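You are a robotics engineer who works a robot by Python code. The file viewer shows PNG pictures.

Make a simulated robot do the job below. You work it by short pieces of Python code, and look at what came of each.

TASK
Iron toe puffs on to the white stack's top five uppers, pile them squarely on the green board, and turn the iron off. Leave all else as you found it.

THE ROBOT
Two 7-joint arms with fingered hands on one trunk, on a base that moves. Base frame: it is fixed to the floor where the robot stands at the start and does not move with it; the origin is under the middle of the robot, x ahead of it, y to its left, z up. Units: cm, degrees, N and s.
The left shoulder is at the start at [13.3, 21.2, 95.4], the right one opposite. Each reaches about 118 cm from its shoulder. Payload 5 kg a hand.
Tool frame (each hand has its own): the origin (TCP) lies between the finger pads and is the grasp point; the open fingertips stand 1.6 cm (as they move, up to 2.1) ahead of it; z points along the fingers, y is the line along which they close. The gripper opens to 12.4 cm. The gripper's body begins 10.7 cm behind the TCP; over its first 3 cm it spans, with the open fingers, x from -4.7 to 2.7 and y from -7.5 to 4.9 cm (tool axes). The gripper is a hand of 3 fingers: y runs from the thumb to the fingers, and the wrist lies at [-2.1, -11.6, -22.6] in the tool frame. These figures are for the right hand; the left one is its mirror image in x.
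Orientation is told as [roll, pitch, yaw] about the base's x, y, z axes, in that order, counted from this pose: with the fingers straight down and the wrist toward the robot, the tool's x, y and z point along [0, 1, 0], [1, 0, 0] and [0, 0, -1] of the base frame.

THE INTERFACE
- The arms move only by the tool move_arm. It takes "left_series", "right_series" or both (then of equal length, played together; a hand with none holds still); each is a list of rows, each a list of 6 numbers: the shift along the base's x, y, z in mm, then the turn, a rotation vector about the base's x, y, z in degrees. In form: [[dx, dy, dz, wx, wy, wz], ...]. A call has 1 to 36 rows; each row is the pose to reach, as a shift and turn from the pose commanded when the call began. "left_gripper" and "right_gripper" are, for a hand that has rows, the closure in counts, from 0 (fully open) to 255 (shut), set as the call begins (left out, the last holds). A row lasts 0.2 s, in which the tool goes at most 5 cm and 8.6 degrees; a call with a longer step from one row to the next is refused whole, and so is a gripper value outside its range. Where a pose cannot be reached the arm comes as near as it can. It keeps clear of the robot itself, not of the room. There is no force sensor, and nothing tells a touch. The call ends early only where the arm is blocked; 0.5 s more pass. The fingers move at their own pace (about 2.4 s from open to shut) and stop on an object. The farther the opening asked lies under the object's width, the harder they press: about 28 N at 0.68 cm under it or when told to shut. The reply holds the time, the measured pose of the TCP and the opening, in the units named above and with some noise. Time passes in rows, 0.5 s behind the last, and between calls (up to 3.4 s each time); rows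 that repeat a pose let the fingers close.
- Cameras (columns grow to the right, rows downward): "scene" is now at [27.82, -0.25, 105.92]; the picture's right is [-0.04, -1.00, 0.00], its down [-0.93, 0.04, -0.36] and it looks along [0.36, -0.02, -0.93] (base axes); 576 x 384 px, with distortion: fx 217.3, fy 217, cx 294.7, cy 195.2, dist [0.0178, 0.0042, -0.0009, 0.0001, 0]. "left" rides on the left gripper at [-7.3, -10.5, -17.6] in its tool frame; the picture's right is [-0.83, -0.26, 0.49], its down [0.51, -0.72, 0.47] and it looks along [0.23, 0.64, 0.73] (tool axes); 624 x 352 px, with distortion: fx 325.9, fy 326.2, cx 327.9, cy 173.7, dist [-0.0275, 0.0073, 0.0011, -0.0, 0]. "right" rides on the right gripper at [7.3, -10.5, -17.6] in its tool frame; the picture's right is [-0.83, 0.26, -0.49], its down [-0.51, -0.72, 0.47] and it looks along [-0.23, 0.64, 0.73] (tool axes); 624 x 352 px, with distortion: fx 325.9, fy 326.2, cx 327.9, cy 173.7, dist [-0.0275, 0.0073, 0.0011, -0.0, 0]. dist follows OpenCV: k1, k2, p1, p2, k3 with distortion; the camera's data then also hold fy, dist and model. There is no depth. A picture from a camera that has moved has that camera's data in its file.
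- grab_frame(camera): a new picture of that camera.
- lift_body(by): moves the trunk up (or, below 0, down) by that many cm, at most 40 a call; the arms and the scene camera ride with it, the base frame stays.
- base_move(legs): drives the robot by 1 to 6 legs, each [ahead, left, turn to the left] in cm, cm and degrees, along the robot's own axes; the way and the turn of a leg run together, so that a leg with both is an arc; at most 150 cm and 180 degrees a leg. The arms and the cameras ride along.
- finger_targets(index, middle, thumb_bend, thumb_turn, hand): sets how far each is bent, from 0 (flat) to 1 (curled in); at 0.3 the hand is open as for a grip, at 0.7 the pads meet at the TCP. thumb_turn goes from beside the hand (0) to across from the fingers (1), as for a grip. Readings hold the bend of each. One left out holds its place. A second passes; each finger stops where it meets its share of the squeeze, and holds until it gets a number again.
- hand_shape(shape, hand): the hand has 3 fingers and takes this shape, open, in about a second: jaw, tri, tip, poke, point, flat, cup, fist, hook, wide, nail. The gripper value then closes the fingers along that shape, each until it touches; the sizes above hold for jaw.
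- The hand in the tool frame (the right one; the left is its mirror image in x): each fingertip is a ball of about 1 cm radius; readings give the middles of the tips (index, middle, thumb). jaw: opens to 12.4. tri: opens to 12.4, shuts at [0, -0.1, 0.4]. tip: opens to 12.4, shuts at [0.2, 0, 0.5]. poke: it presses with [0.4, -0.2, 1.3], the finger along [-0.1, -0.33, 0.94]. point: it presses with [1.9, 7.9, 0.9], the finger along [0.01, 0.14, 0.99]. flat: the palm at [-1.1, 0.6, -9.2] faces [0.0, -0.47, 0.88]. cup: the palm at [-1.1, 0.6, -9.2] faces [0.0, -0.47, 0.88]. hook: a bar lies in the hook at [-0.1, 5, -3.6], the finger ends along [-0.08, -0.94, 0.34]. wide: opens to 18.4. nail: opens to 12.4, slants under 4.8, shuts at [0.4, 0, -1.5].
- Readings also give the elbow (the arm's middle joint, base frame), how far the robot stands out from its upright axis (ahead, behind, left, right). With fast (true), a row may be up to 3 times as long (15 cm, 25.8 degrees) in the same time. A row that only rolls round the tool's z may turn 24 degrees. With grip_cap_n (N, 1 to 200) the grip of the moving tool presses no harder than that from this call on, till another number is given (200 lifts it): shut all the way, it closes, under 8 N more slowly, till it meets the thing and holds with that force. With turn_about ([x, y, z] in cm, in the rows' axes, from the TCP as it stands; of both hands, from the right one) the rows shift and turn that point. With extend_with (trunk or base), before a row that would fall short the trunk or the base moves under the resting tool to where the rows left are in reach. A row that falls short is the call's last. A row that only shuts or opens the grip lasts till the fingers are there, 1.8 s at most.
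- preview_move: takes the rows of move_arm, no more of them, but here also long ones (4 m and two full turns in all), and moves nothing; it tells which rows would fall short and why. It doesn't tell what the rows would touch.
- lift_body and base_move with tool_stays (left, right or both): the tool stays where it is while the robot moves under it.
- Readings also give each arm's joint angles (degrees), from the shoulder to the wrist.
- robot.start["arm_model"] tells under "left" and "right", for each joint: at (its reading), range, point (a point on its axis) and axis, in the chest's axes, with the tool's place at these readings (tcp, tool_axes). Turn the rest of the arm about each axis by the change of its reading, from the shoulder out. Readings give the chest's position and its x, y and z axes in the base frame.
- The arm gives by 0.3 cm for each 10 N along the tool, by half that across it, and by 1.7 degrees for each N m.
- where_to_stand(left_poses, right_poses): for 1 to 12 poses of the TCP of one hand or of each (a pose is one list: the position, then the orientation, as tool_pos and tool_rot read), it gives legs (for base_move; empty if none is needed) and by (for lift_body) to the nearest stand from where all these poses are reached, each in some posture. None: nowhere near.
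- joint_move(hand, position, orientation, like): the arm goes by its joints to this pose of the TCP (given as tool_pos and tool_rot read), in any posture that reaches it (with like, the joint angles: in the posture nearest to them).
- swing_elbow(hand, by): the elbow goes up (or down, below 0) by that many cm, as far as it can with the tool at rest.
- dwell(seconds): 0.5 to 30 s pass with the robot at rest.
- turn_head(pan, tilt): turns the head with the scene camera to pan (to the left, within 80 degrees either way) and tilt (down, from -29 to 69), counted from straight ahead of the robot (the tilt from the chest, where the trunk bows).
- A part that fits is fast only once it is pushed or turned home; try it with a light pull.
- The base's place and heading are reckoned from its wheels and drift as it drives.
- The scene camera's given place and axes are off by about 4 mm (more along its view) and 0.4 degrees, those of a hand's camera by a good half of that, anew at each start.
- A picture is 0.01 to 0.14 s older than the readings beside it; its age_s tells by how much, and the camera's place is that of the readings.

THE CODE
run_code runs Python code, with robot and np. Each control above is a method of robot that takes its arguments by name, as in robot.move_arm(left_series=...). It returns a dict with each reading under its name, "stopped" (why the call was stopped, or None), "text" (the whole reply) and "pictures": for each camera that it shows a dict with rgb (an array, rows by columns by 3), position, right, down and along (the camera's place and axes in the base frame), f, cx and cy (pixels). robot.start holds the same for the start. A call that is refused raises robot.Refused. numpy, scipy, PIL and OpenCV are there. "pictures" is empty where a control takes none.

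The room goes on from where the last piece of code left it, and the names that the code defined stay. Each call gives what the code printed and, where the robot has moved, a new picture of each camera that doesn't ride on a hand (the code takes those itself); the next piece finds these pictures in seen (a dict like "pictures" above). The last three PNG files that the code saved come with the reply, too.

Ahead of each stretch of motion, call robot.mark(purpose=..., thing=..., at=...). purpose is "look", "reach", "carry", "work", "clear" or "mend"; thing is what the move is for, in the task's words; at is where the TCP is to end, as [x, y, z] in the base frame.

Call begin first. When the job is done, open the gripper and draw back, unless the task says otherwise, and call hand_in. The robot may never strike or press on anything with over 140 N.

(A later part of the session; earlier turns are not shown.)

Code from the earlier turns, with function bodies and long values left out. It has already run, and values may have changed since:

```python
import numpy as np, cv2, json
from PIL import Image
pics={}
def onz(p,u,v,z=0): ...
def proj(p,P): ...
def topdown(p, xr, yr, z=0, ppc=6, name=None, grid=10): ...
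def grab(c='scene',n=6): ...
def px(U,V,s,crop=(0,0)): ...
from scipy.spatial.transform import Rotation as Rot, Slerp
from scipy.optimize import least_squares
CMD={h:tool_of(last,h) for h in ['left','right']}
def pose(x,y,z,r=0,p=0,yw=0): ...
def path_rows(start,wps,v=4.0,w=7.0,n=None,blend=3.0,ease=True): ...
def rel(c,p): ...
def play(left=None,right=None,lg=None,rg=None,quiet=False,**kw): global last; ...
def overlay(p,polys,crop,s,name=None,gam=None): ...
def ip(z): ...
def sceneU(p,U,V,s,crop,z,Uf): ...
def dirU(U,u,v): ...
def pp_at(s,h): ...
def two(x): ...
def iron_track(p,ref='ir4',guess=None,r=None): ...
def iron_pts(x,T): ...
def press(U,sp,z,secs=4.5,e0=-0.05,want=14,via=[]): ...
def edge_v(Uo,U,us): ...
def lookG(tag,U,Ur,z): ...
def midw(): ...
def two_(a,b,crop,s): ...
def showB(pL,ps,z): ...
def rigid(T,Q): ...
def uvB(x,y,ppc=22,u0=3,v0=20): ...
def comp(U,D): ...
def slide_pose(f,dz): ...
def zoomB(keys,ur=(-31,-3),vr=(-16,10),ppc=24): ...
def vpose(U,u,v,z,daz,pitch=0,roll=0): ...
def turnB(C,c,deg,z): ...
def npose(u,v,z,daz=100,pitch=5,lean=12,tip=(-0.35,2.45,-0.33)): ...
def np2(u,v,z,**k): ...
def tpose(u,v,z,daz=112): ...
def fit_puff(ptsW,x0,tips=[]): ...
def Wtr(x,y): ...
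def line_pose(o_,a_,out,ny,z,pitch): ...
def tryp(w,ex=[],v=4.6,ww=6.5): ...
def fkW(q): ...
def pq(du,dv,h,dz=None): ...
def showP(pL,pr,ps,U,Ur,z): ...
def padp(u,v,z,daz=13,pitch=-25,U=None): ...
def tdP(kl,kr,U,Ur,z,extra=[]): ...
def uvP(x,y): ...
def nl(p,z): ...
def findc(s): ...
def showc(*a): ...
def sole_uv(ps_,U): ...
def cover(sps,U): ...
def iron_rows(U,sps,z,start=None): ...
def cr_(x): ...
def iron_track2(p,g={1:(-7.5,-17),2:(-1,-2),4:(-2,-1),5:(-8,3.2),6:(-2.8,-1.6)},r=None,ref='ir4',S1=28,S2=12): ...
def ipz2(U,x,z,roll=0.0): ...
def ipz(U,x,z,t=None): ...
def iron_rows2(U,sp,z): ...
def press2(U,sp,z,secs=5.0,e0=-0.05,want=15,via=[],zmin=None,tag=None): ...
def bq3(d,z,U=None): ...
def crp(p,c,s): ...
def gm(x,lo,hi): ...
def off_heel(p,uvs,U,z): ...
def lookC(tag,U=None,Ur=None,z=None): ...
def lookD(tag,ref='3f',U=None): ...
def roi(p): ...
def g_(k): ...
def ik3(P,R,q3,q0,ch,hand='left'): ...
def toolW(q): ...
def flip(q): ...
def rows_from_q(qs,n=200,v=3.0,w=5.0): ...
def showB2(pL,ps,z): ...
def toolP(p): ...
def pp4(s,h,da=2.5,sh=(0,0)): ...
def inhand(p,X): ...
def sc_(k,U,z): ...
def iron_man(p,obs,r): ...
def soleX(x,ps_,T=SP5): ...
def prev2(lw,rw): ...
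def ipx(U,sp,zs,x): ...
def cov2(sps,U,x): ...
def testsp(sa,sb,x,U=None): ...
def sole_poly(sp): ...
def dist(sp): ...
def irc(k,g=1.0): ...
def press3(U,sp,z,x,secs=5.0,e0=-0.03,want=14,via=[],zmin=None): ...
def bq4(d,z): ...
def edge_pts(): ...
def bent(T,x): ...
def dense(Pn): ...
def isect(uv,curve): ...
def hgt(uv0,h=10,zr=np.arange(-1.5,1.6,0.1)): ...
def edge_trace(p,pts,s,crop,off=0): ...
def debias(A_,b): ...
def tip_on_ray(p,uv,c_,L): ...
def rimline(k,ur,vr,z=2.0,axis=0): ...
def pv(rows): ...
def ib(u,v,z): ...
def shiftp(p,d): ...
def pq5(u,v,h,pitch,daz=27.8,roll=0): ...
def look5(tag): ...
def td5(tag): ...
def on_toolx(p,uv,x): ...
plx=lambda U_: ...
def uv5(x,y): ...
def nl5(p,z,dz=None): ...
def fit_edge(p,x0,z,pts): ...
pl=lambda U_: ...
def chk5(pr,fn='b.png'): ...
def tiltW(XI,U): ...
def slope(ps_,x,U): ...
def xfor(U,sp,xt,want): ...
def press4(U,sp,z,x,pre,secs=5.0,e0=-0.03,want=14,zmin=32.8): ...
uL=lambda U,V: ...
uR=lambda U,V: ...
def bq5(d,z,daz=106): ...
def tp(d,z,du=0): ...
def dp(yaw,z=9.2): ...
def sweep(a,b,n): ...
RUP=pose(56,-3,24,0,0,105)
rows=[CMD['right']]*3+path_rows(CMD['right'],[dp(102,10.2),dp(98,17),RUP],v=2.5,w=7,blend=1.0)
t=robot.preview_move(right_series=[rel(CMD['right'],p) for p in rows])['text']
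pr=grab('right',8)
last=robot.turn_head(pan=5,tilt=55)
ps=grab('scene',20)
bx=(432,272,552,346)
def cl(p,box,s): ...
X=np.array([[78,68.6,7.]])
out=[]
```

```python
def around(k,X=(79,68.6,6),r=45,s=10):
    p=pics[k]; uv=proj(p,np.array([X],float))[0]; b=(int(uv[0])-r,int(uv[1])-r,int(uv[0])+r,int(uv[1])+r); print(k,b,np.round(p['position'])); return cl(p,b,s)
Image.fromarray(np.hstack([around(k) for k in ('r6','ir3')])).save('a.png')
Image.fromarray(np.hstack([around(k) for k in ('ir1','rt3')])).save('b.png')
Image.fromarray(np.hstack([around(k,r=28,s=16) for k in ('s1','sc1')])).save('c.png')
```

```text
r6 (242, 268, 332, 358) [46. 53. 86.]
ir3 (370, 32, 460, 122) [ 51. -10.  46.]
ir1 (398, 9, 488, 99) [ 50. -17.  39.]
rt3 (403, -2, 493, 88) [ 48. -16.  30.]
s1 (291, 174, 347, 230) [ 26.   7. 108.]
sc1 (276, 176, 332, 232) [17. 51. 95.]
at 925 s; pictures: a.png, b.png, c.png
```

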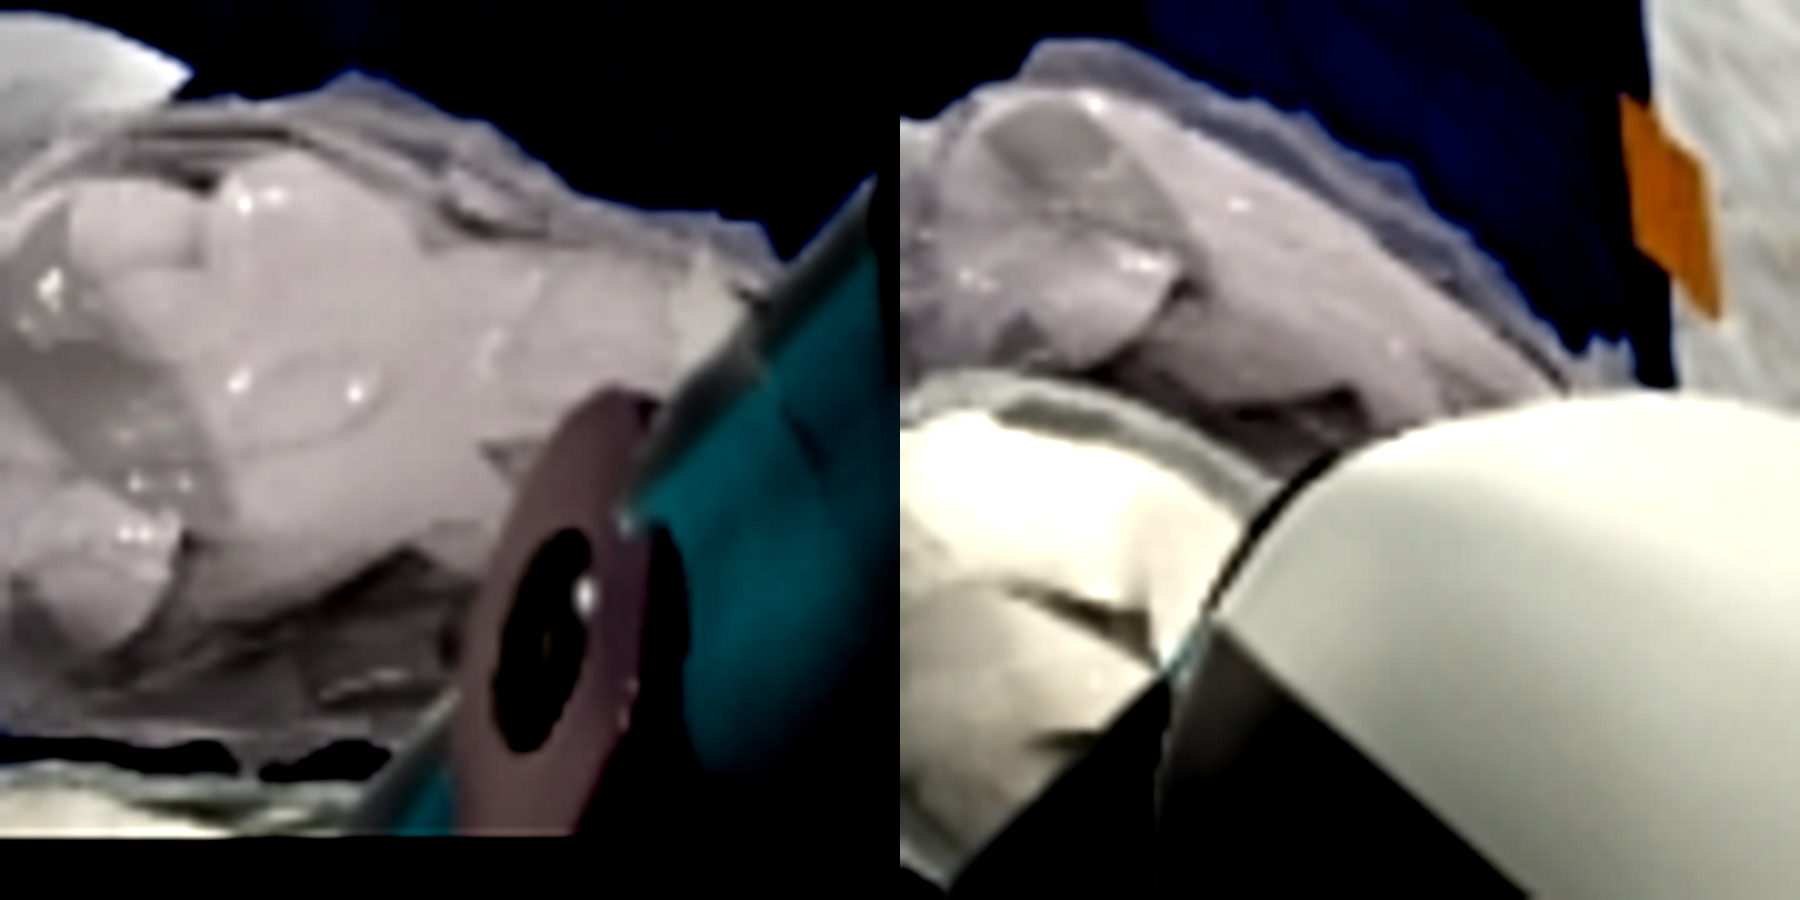

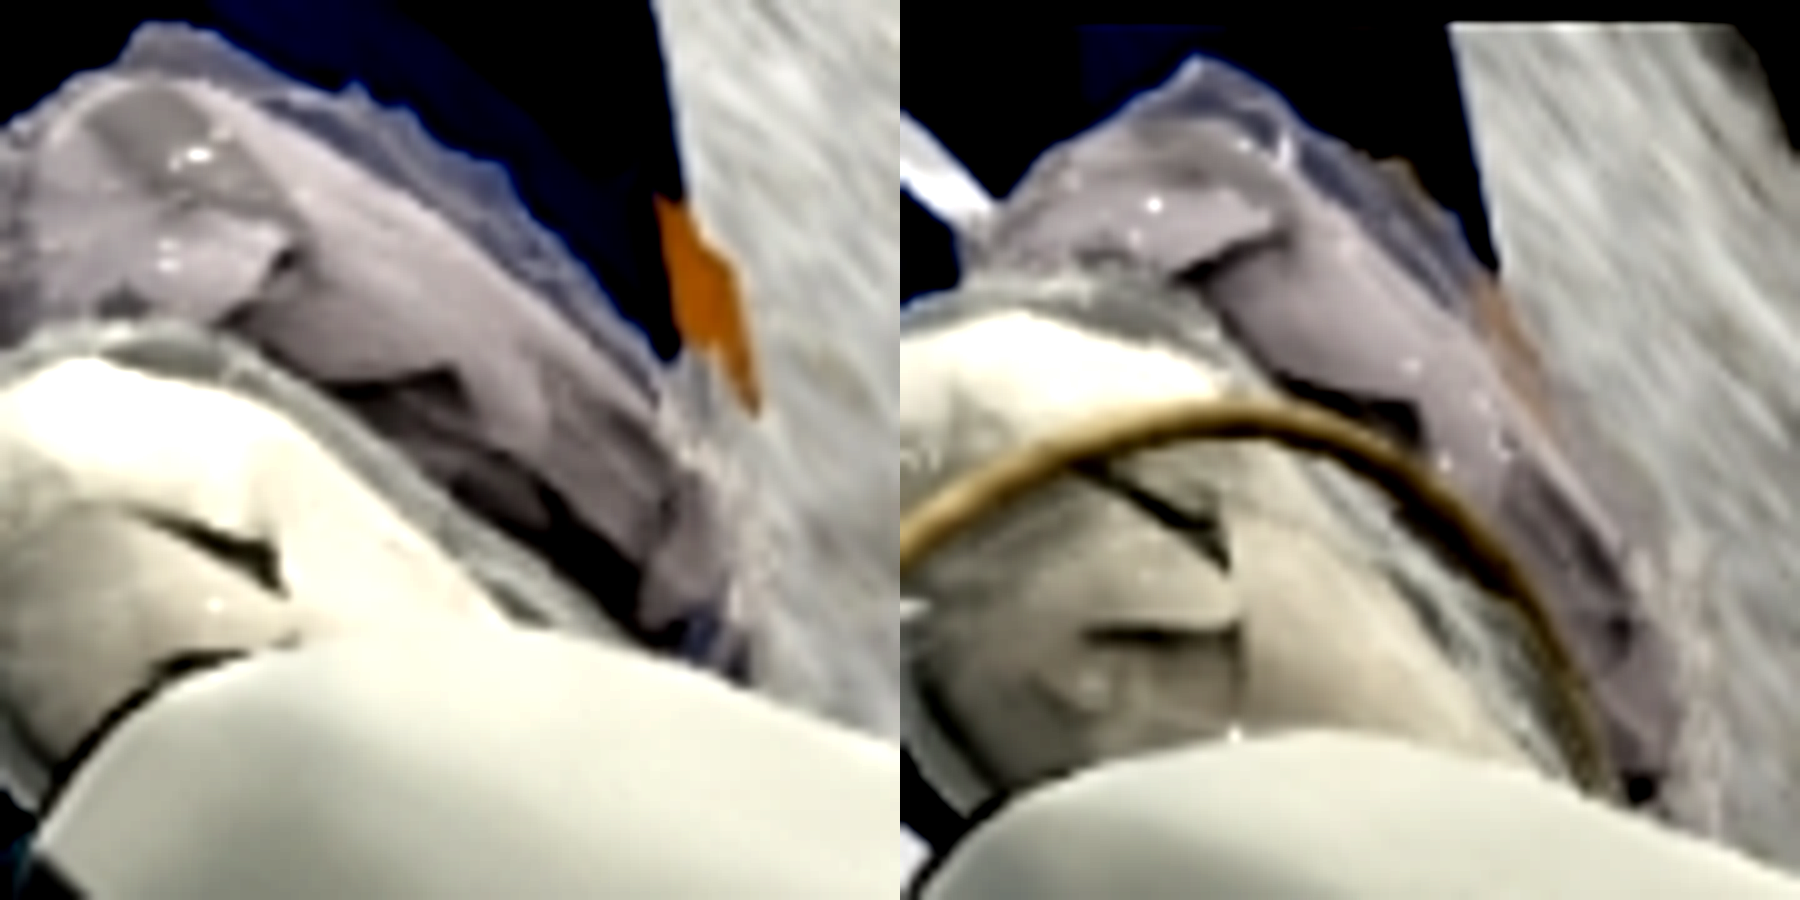

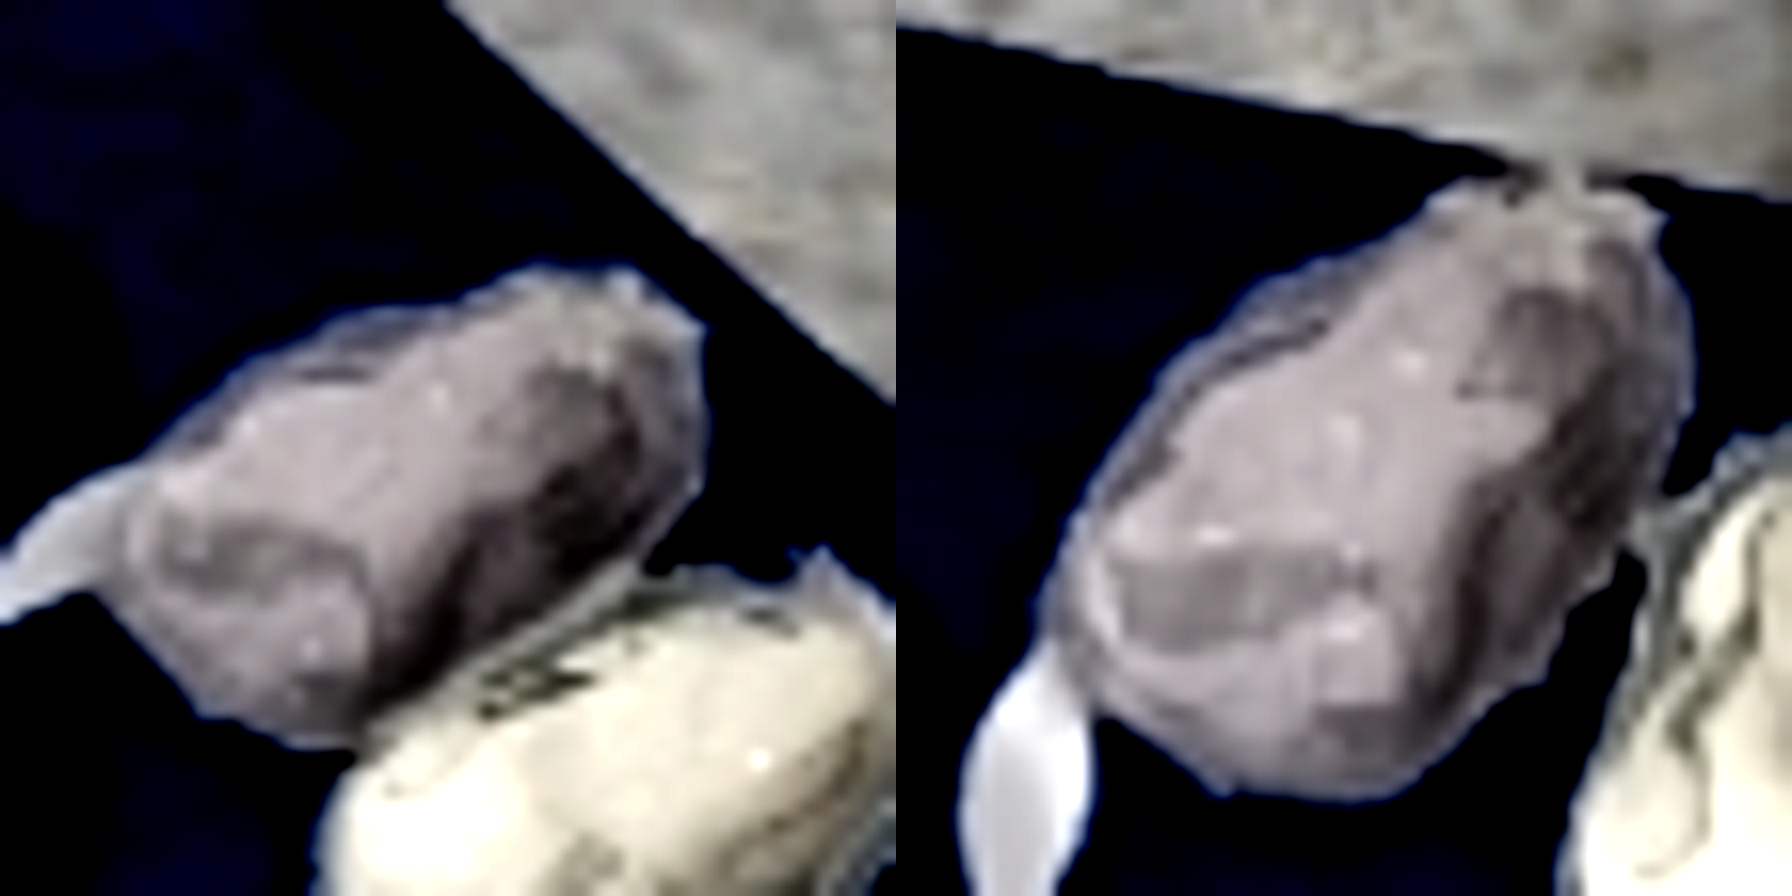

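```python
CR={'sl5f':((432,272),11),'send':((432,272),11),'r6':((242,268),10),'ir1':((398,9),10),'rt3':((403,-2),10),'sc1':((276,176),16)}
FE={'A':{'sl5f':(500,515),'r6':(178,512),'ir1':(288,232),'send':(512,424),'rt3':(372,208)},
'B':{'sl5f':(692,530),'r6':(413,548),'ir1':(455,370),'send':(722,508),'rt3':(518,402)},
'C':{'sl5f':(712,437),'r6':(483,443),'ir1':(535,345),'send':(785,454),'sc1':(564,395)},
'D':{'sl5f':(258,280),'r6':(70,205),'send':(358,171)},
'E':{'sl5f':(362,255),'r6':(215,180),'send':(487,189),'sc1':(282,452)},
'F':{'sl5f':(558,415),'r6':(300,400),'send':(622,368)},
'G':{'sl5f':(212,350),'ir1':(85,120),'send':(283,216)},
'H':{'sl5f':(350,575),'r6':(15,575),'ir1':(125,292),'send':(345,432),'sc1':(422,708)},
'I':{'sl5f':(730,570),'r6':(450,632),'ir1':(455,480),'send':(748,586)}}
nm=list(FE); C0=np.array([77,68.3,5.5]); AFT=('send','rt3','sc1')
def ff(x):
    Rb=Rot.from_rotvec(np.radians(x[:3])); r=[]
    offs={'r6':x[6:8],'sc1':x[8:10],'ir1':x[10:12],'rt3':x[10:12]}
    for i,n in enumerate(nm):
        P_=x[12+3*i:15+3*i]
        for k,uv in FE[n].items():
            Q=Rb.apply(P_-C0)+C0+x[3:6] if k in AFT else P_
            r+=list(proj(pics[k],Q[None])[0]+offs.get(k,0)-px(*uv,CR[k][1],CR[k][0]))
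    return np.r_[r,x[6:12]/3]
x0=np.r_[np.zeros(12),np.concatenate([onz(pics['sl5f'],*px(*FE[n]['sl5f'],11,(432,272)),8) for n in nm])]
s=least_squares(ff,x0,loss='soft_l1',f_scale=0.7); x=s.x
cov=np.linalg.inv(s.jac.T@s.jac)*0.5**2
print('rotvec',np.round(x[:3],1),'+-',np.round(np.sqrt(np.diag(cov))[:3],1),'total',round(np.linalg.norm(x[:3]),1),'shift',np.round(x[3:6],2),'rms',np.round(np.sqrt(np.mean(s.fun**2)),2))
print(np.round(x[12:].reshape(-1,3),1), np.round(x[6:12],1))
```

```text
rotvec [  3.5   0.6 -22.3] +- [2.4 1.7 1.2] total 22.6 shift [ 2.47  0.09 -0.01] rms 0.42
[[71.3 65.1  9.7]
 [77.  65.   9.7]
 [78.4 67.3 10.4]
 [68.2 71.8  7.9]
 [71.4 72.6  8.8]
 [73.2 67.5 11.5]
 [66.5 69.9  6.9]
 [68.8 63.9  6.4]
 [78.7 63.7  8.2]] [-1.3 -4.2  0.8  1.3 -4.5  0.3]
at 925 s; pictures: none, as the robot has not moved
```

```python
RE=pose(58,2,36,0,0,95); LE=(CMD['left'][0]+[0,-2,4],CMD['left'][1])
rr=path_rows(CMD['right'],[RE],v=2.6,w=5); ll=path_rows(CMD['left'],[LE],n=len(rr))
t=robot.preview_move(left_series=[rel(CMD['left'],p) for p in ll],right_series=[rel(CMD['right'],p) for p in rr])['text']; assert t.startswith('every'),t
robot.mark(purpose='clear',thing='both hands',at=[58,2,36])
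play(left=ll,right=rr,lg=0,rg=0)
pL=grab('left',8); pr=grab('right',8); ps=grab('scene',16)
Image.fromarray(np.vstack([np.array(Image.fromarray(p['rgb']).resize((1248,704),Image.BICUBIC)) for p in (pL,pr)])).save('a.png')
overlay(ps,[],(105,165,225,255),9,'b.png',gam=1.6)
```

```text
left [-42.2, 81.4, 39.92] [0.2, 47.9, -86.2] w 11.74 q [130.2, 101.5, -112.8, 128.2, -116.5, 57.4, 42.4] cmd-err [-0.11  0.16 -0.08]
right [58.08, 1.97, 35.95] [0.0, 0.0, 95.0] w 11.66 q [-52.1, -0.6, 47.3, 106.2, 135.4, -55.1, -118.0] cmd-err [ 0.08 -0.03 -0.05]
t 927.3 base [8.23, 22.49, 85.6] chest [9.39, 37.55, 84.81] stopped None
at 930 s; pictures: scene, a.png, b.png
```

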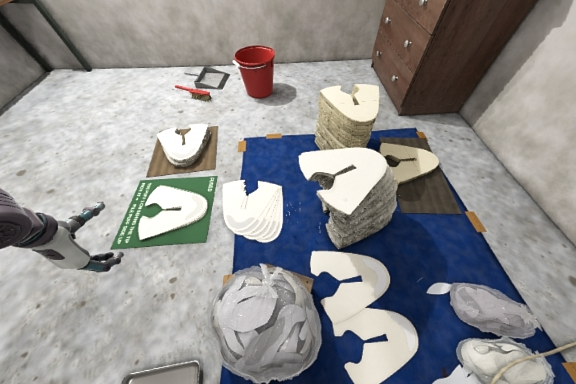

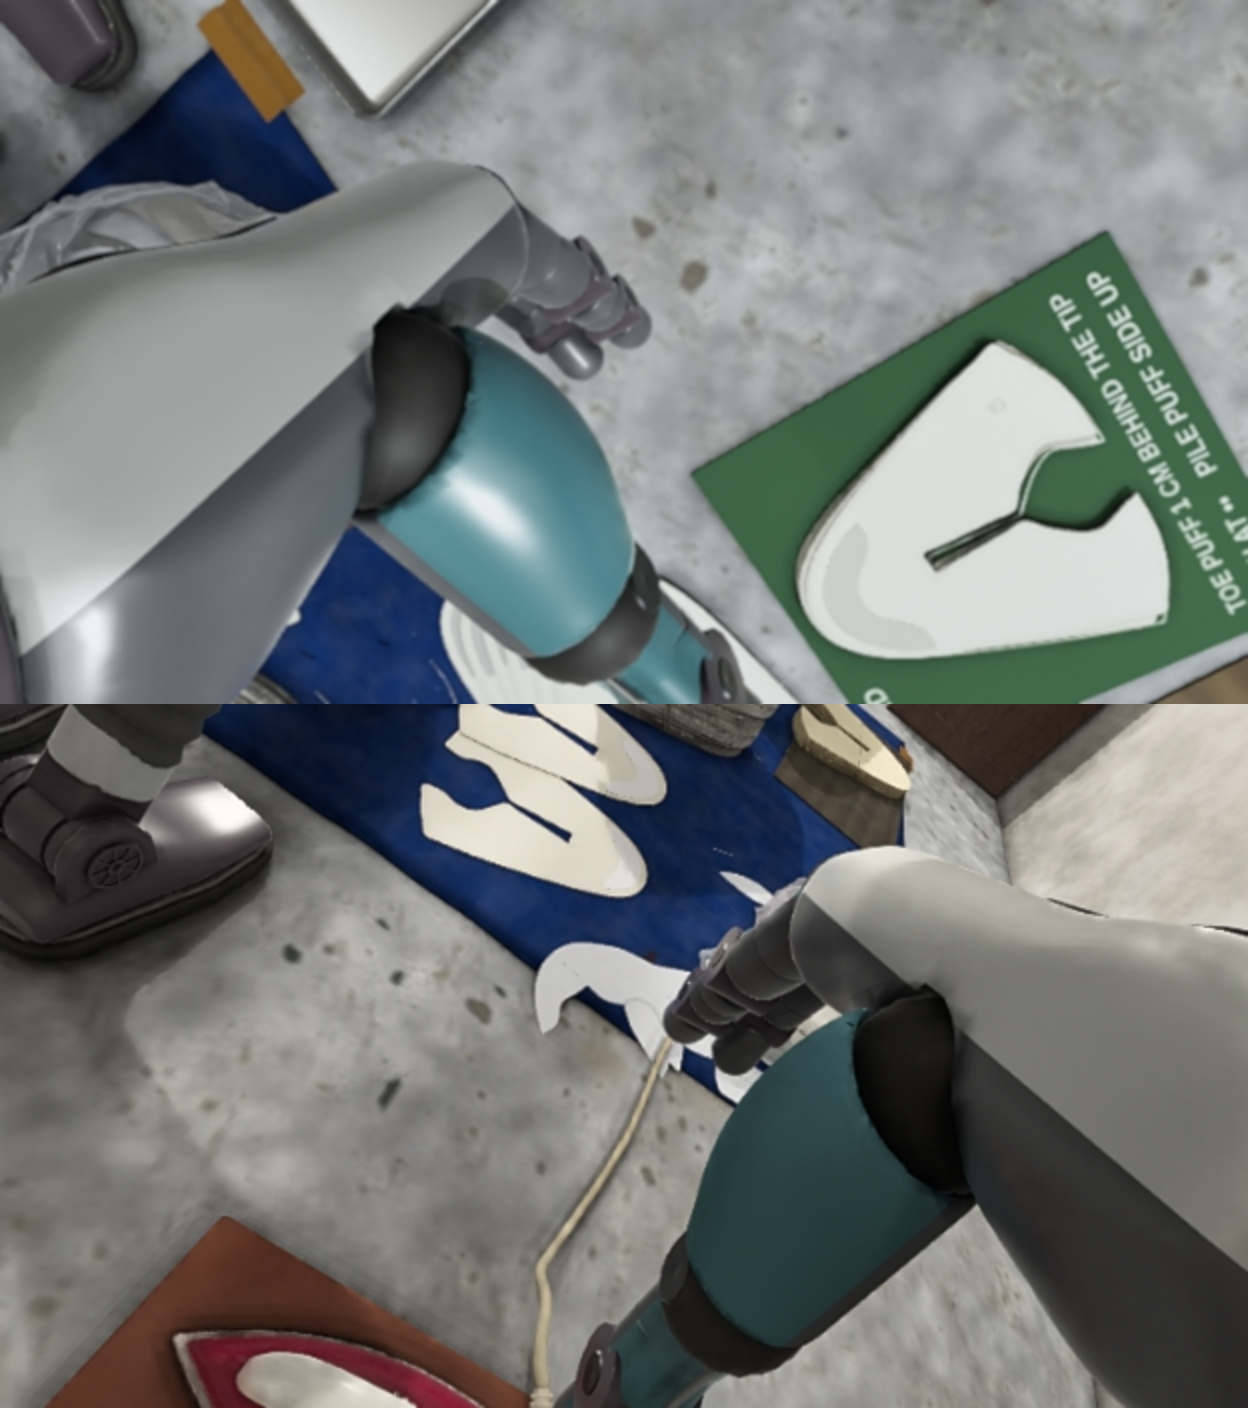

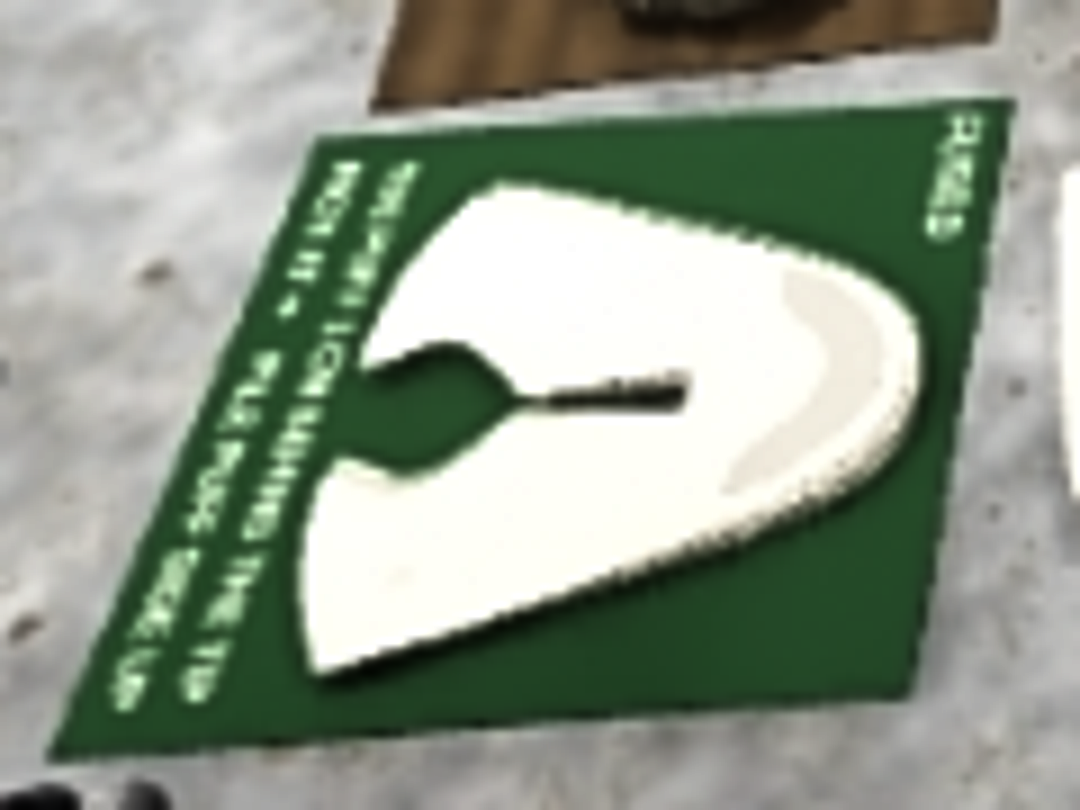

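Request:
hand_in()

```text
Handed in.
```

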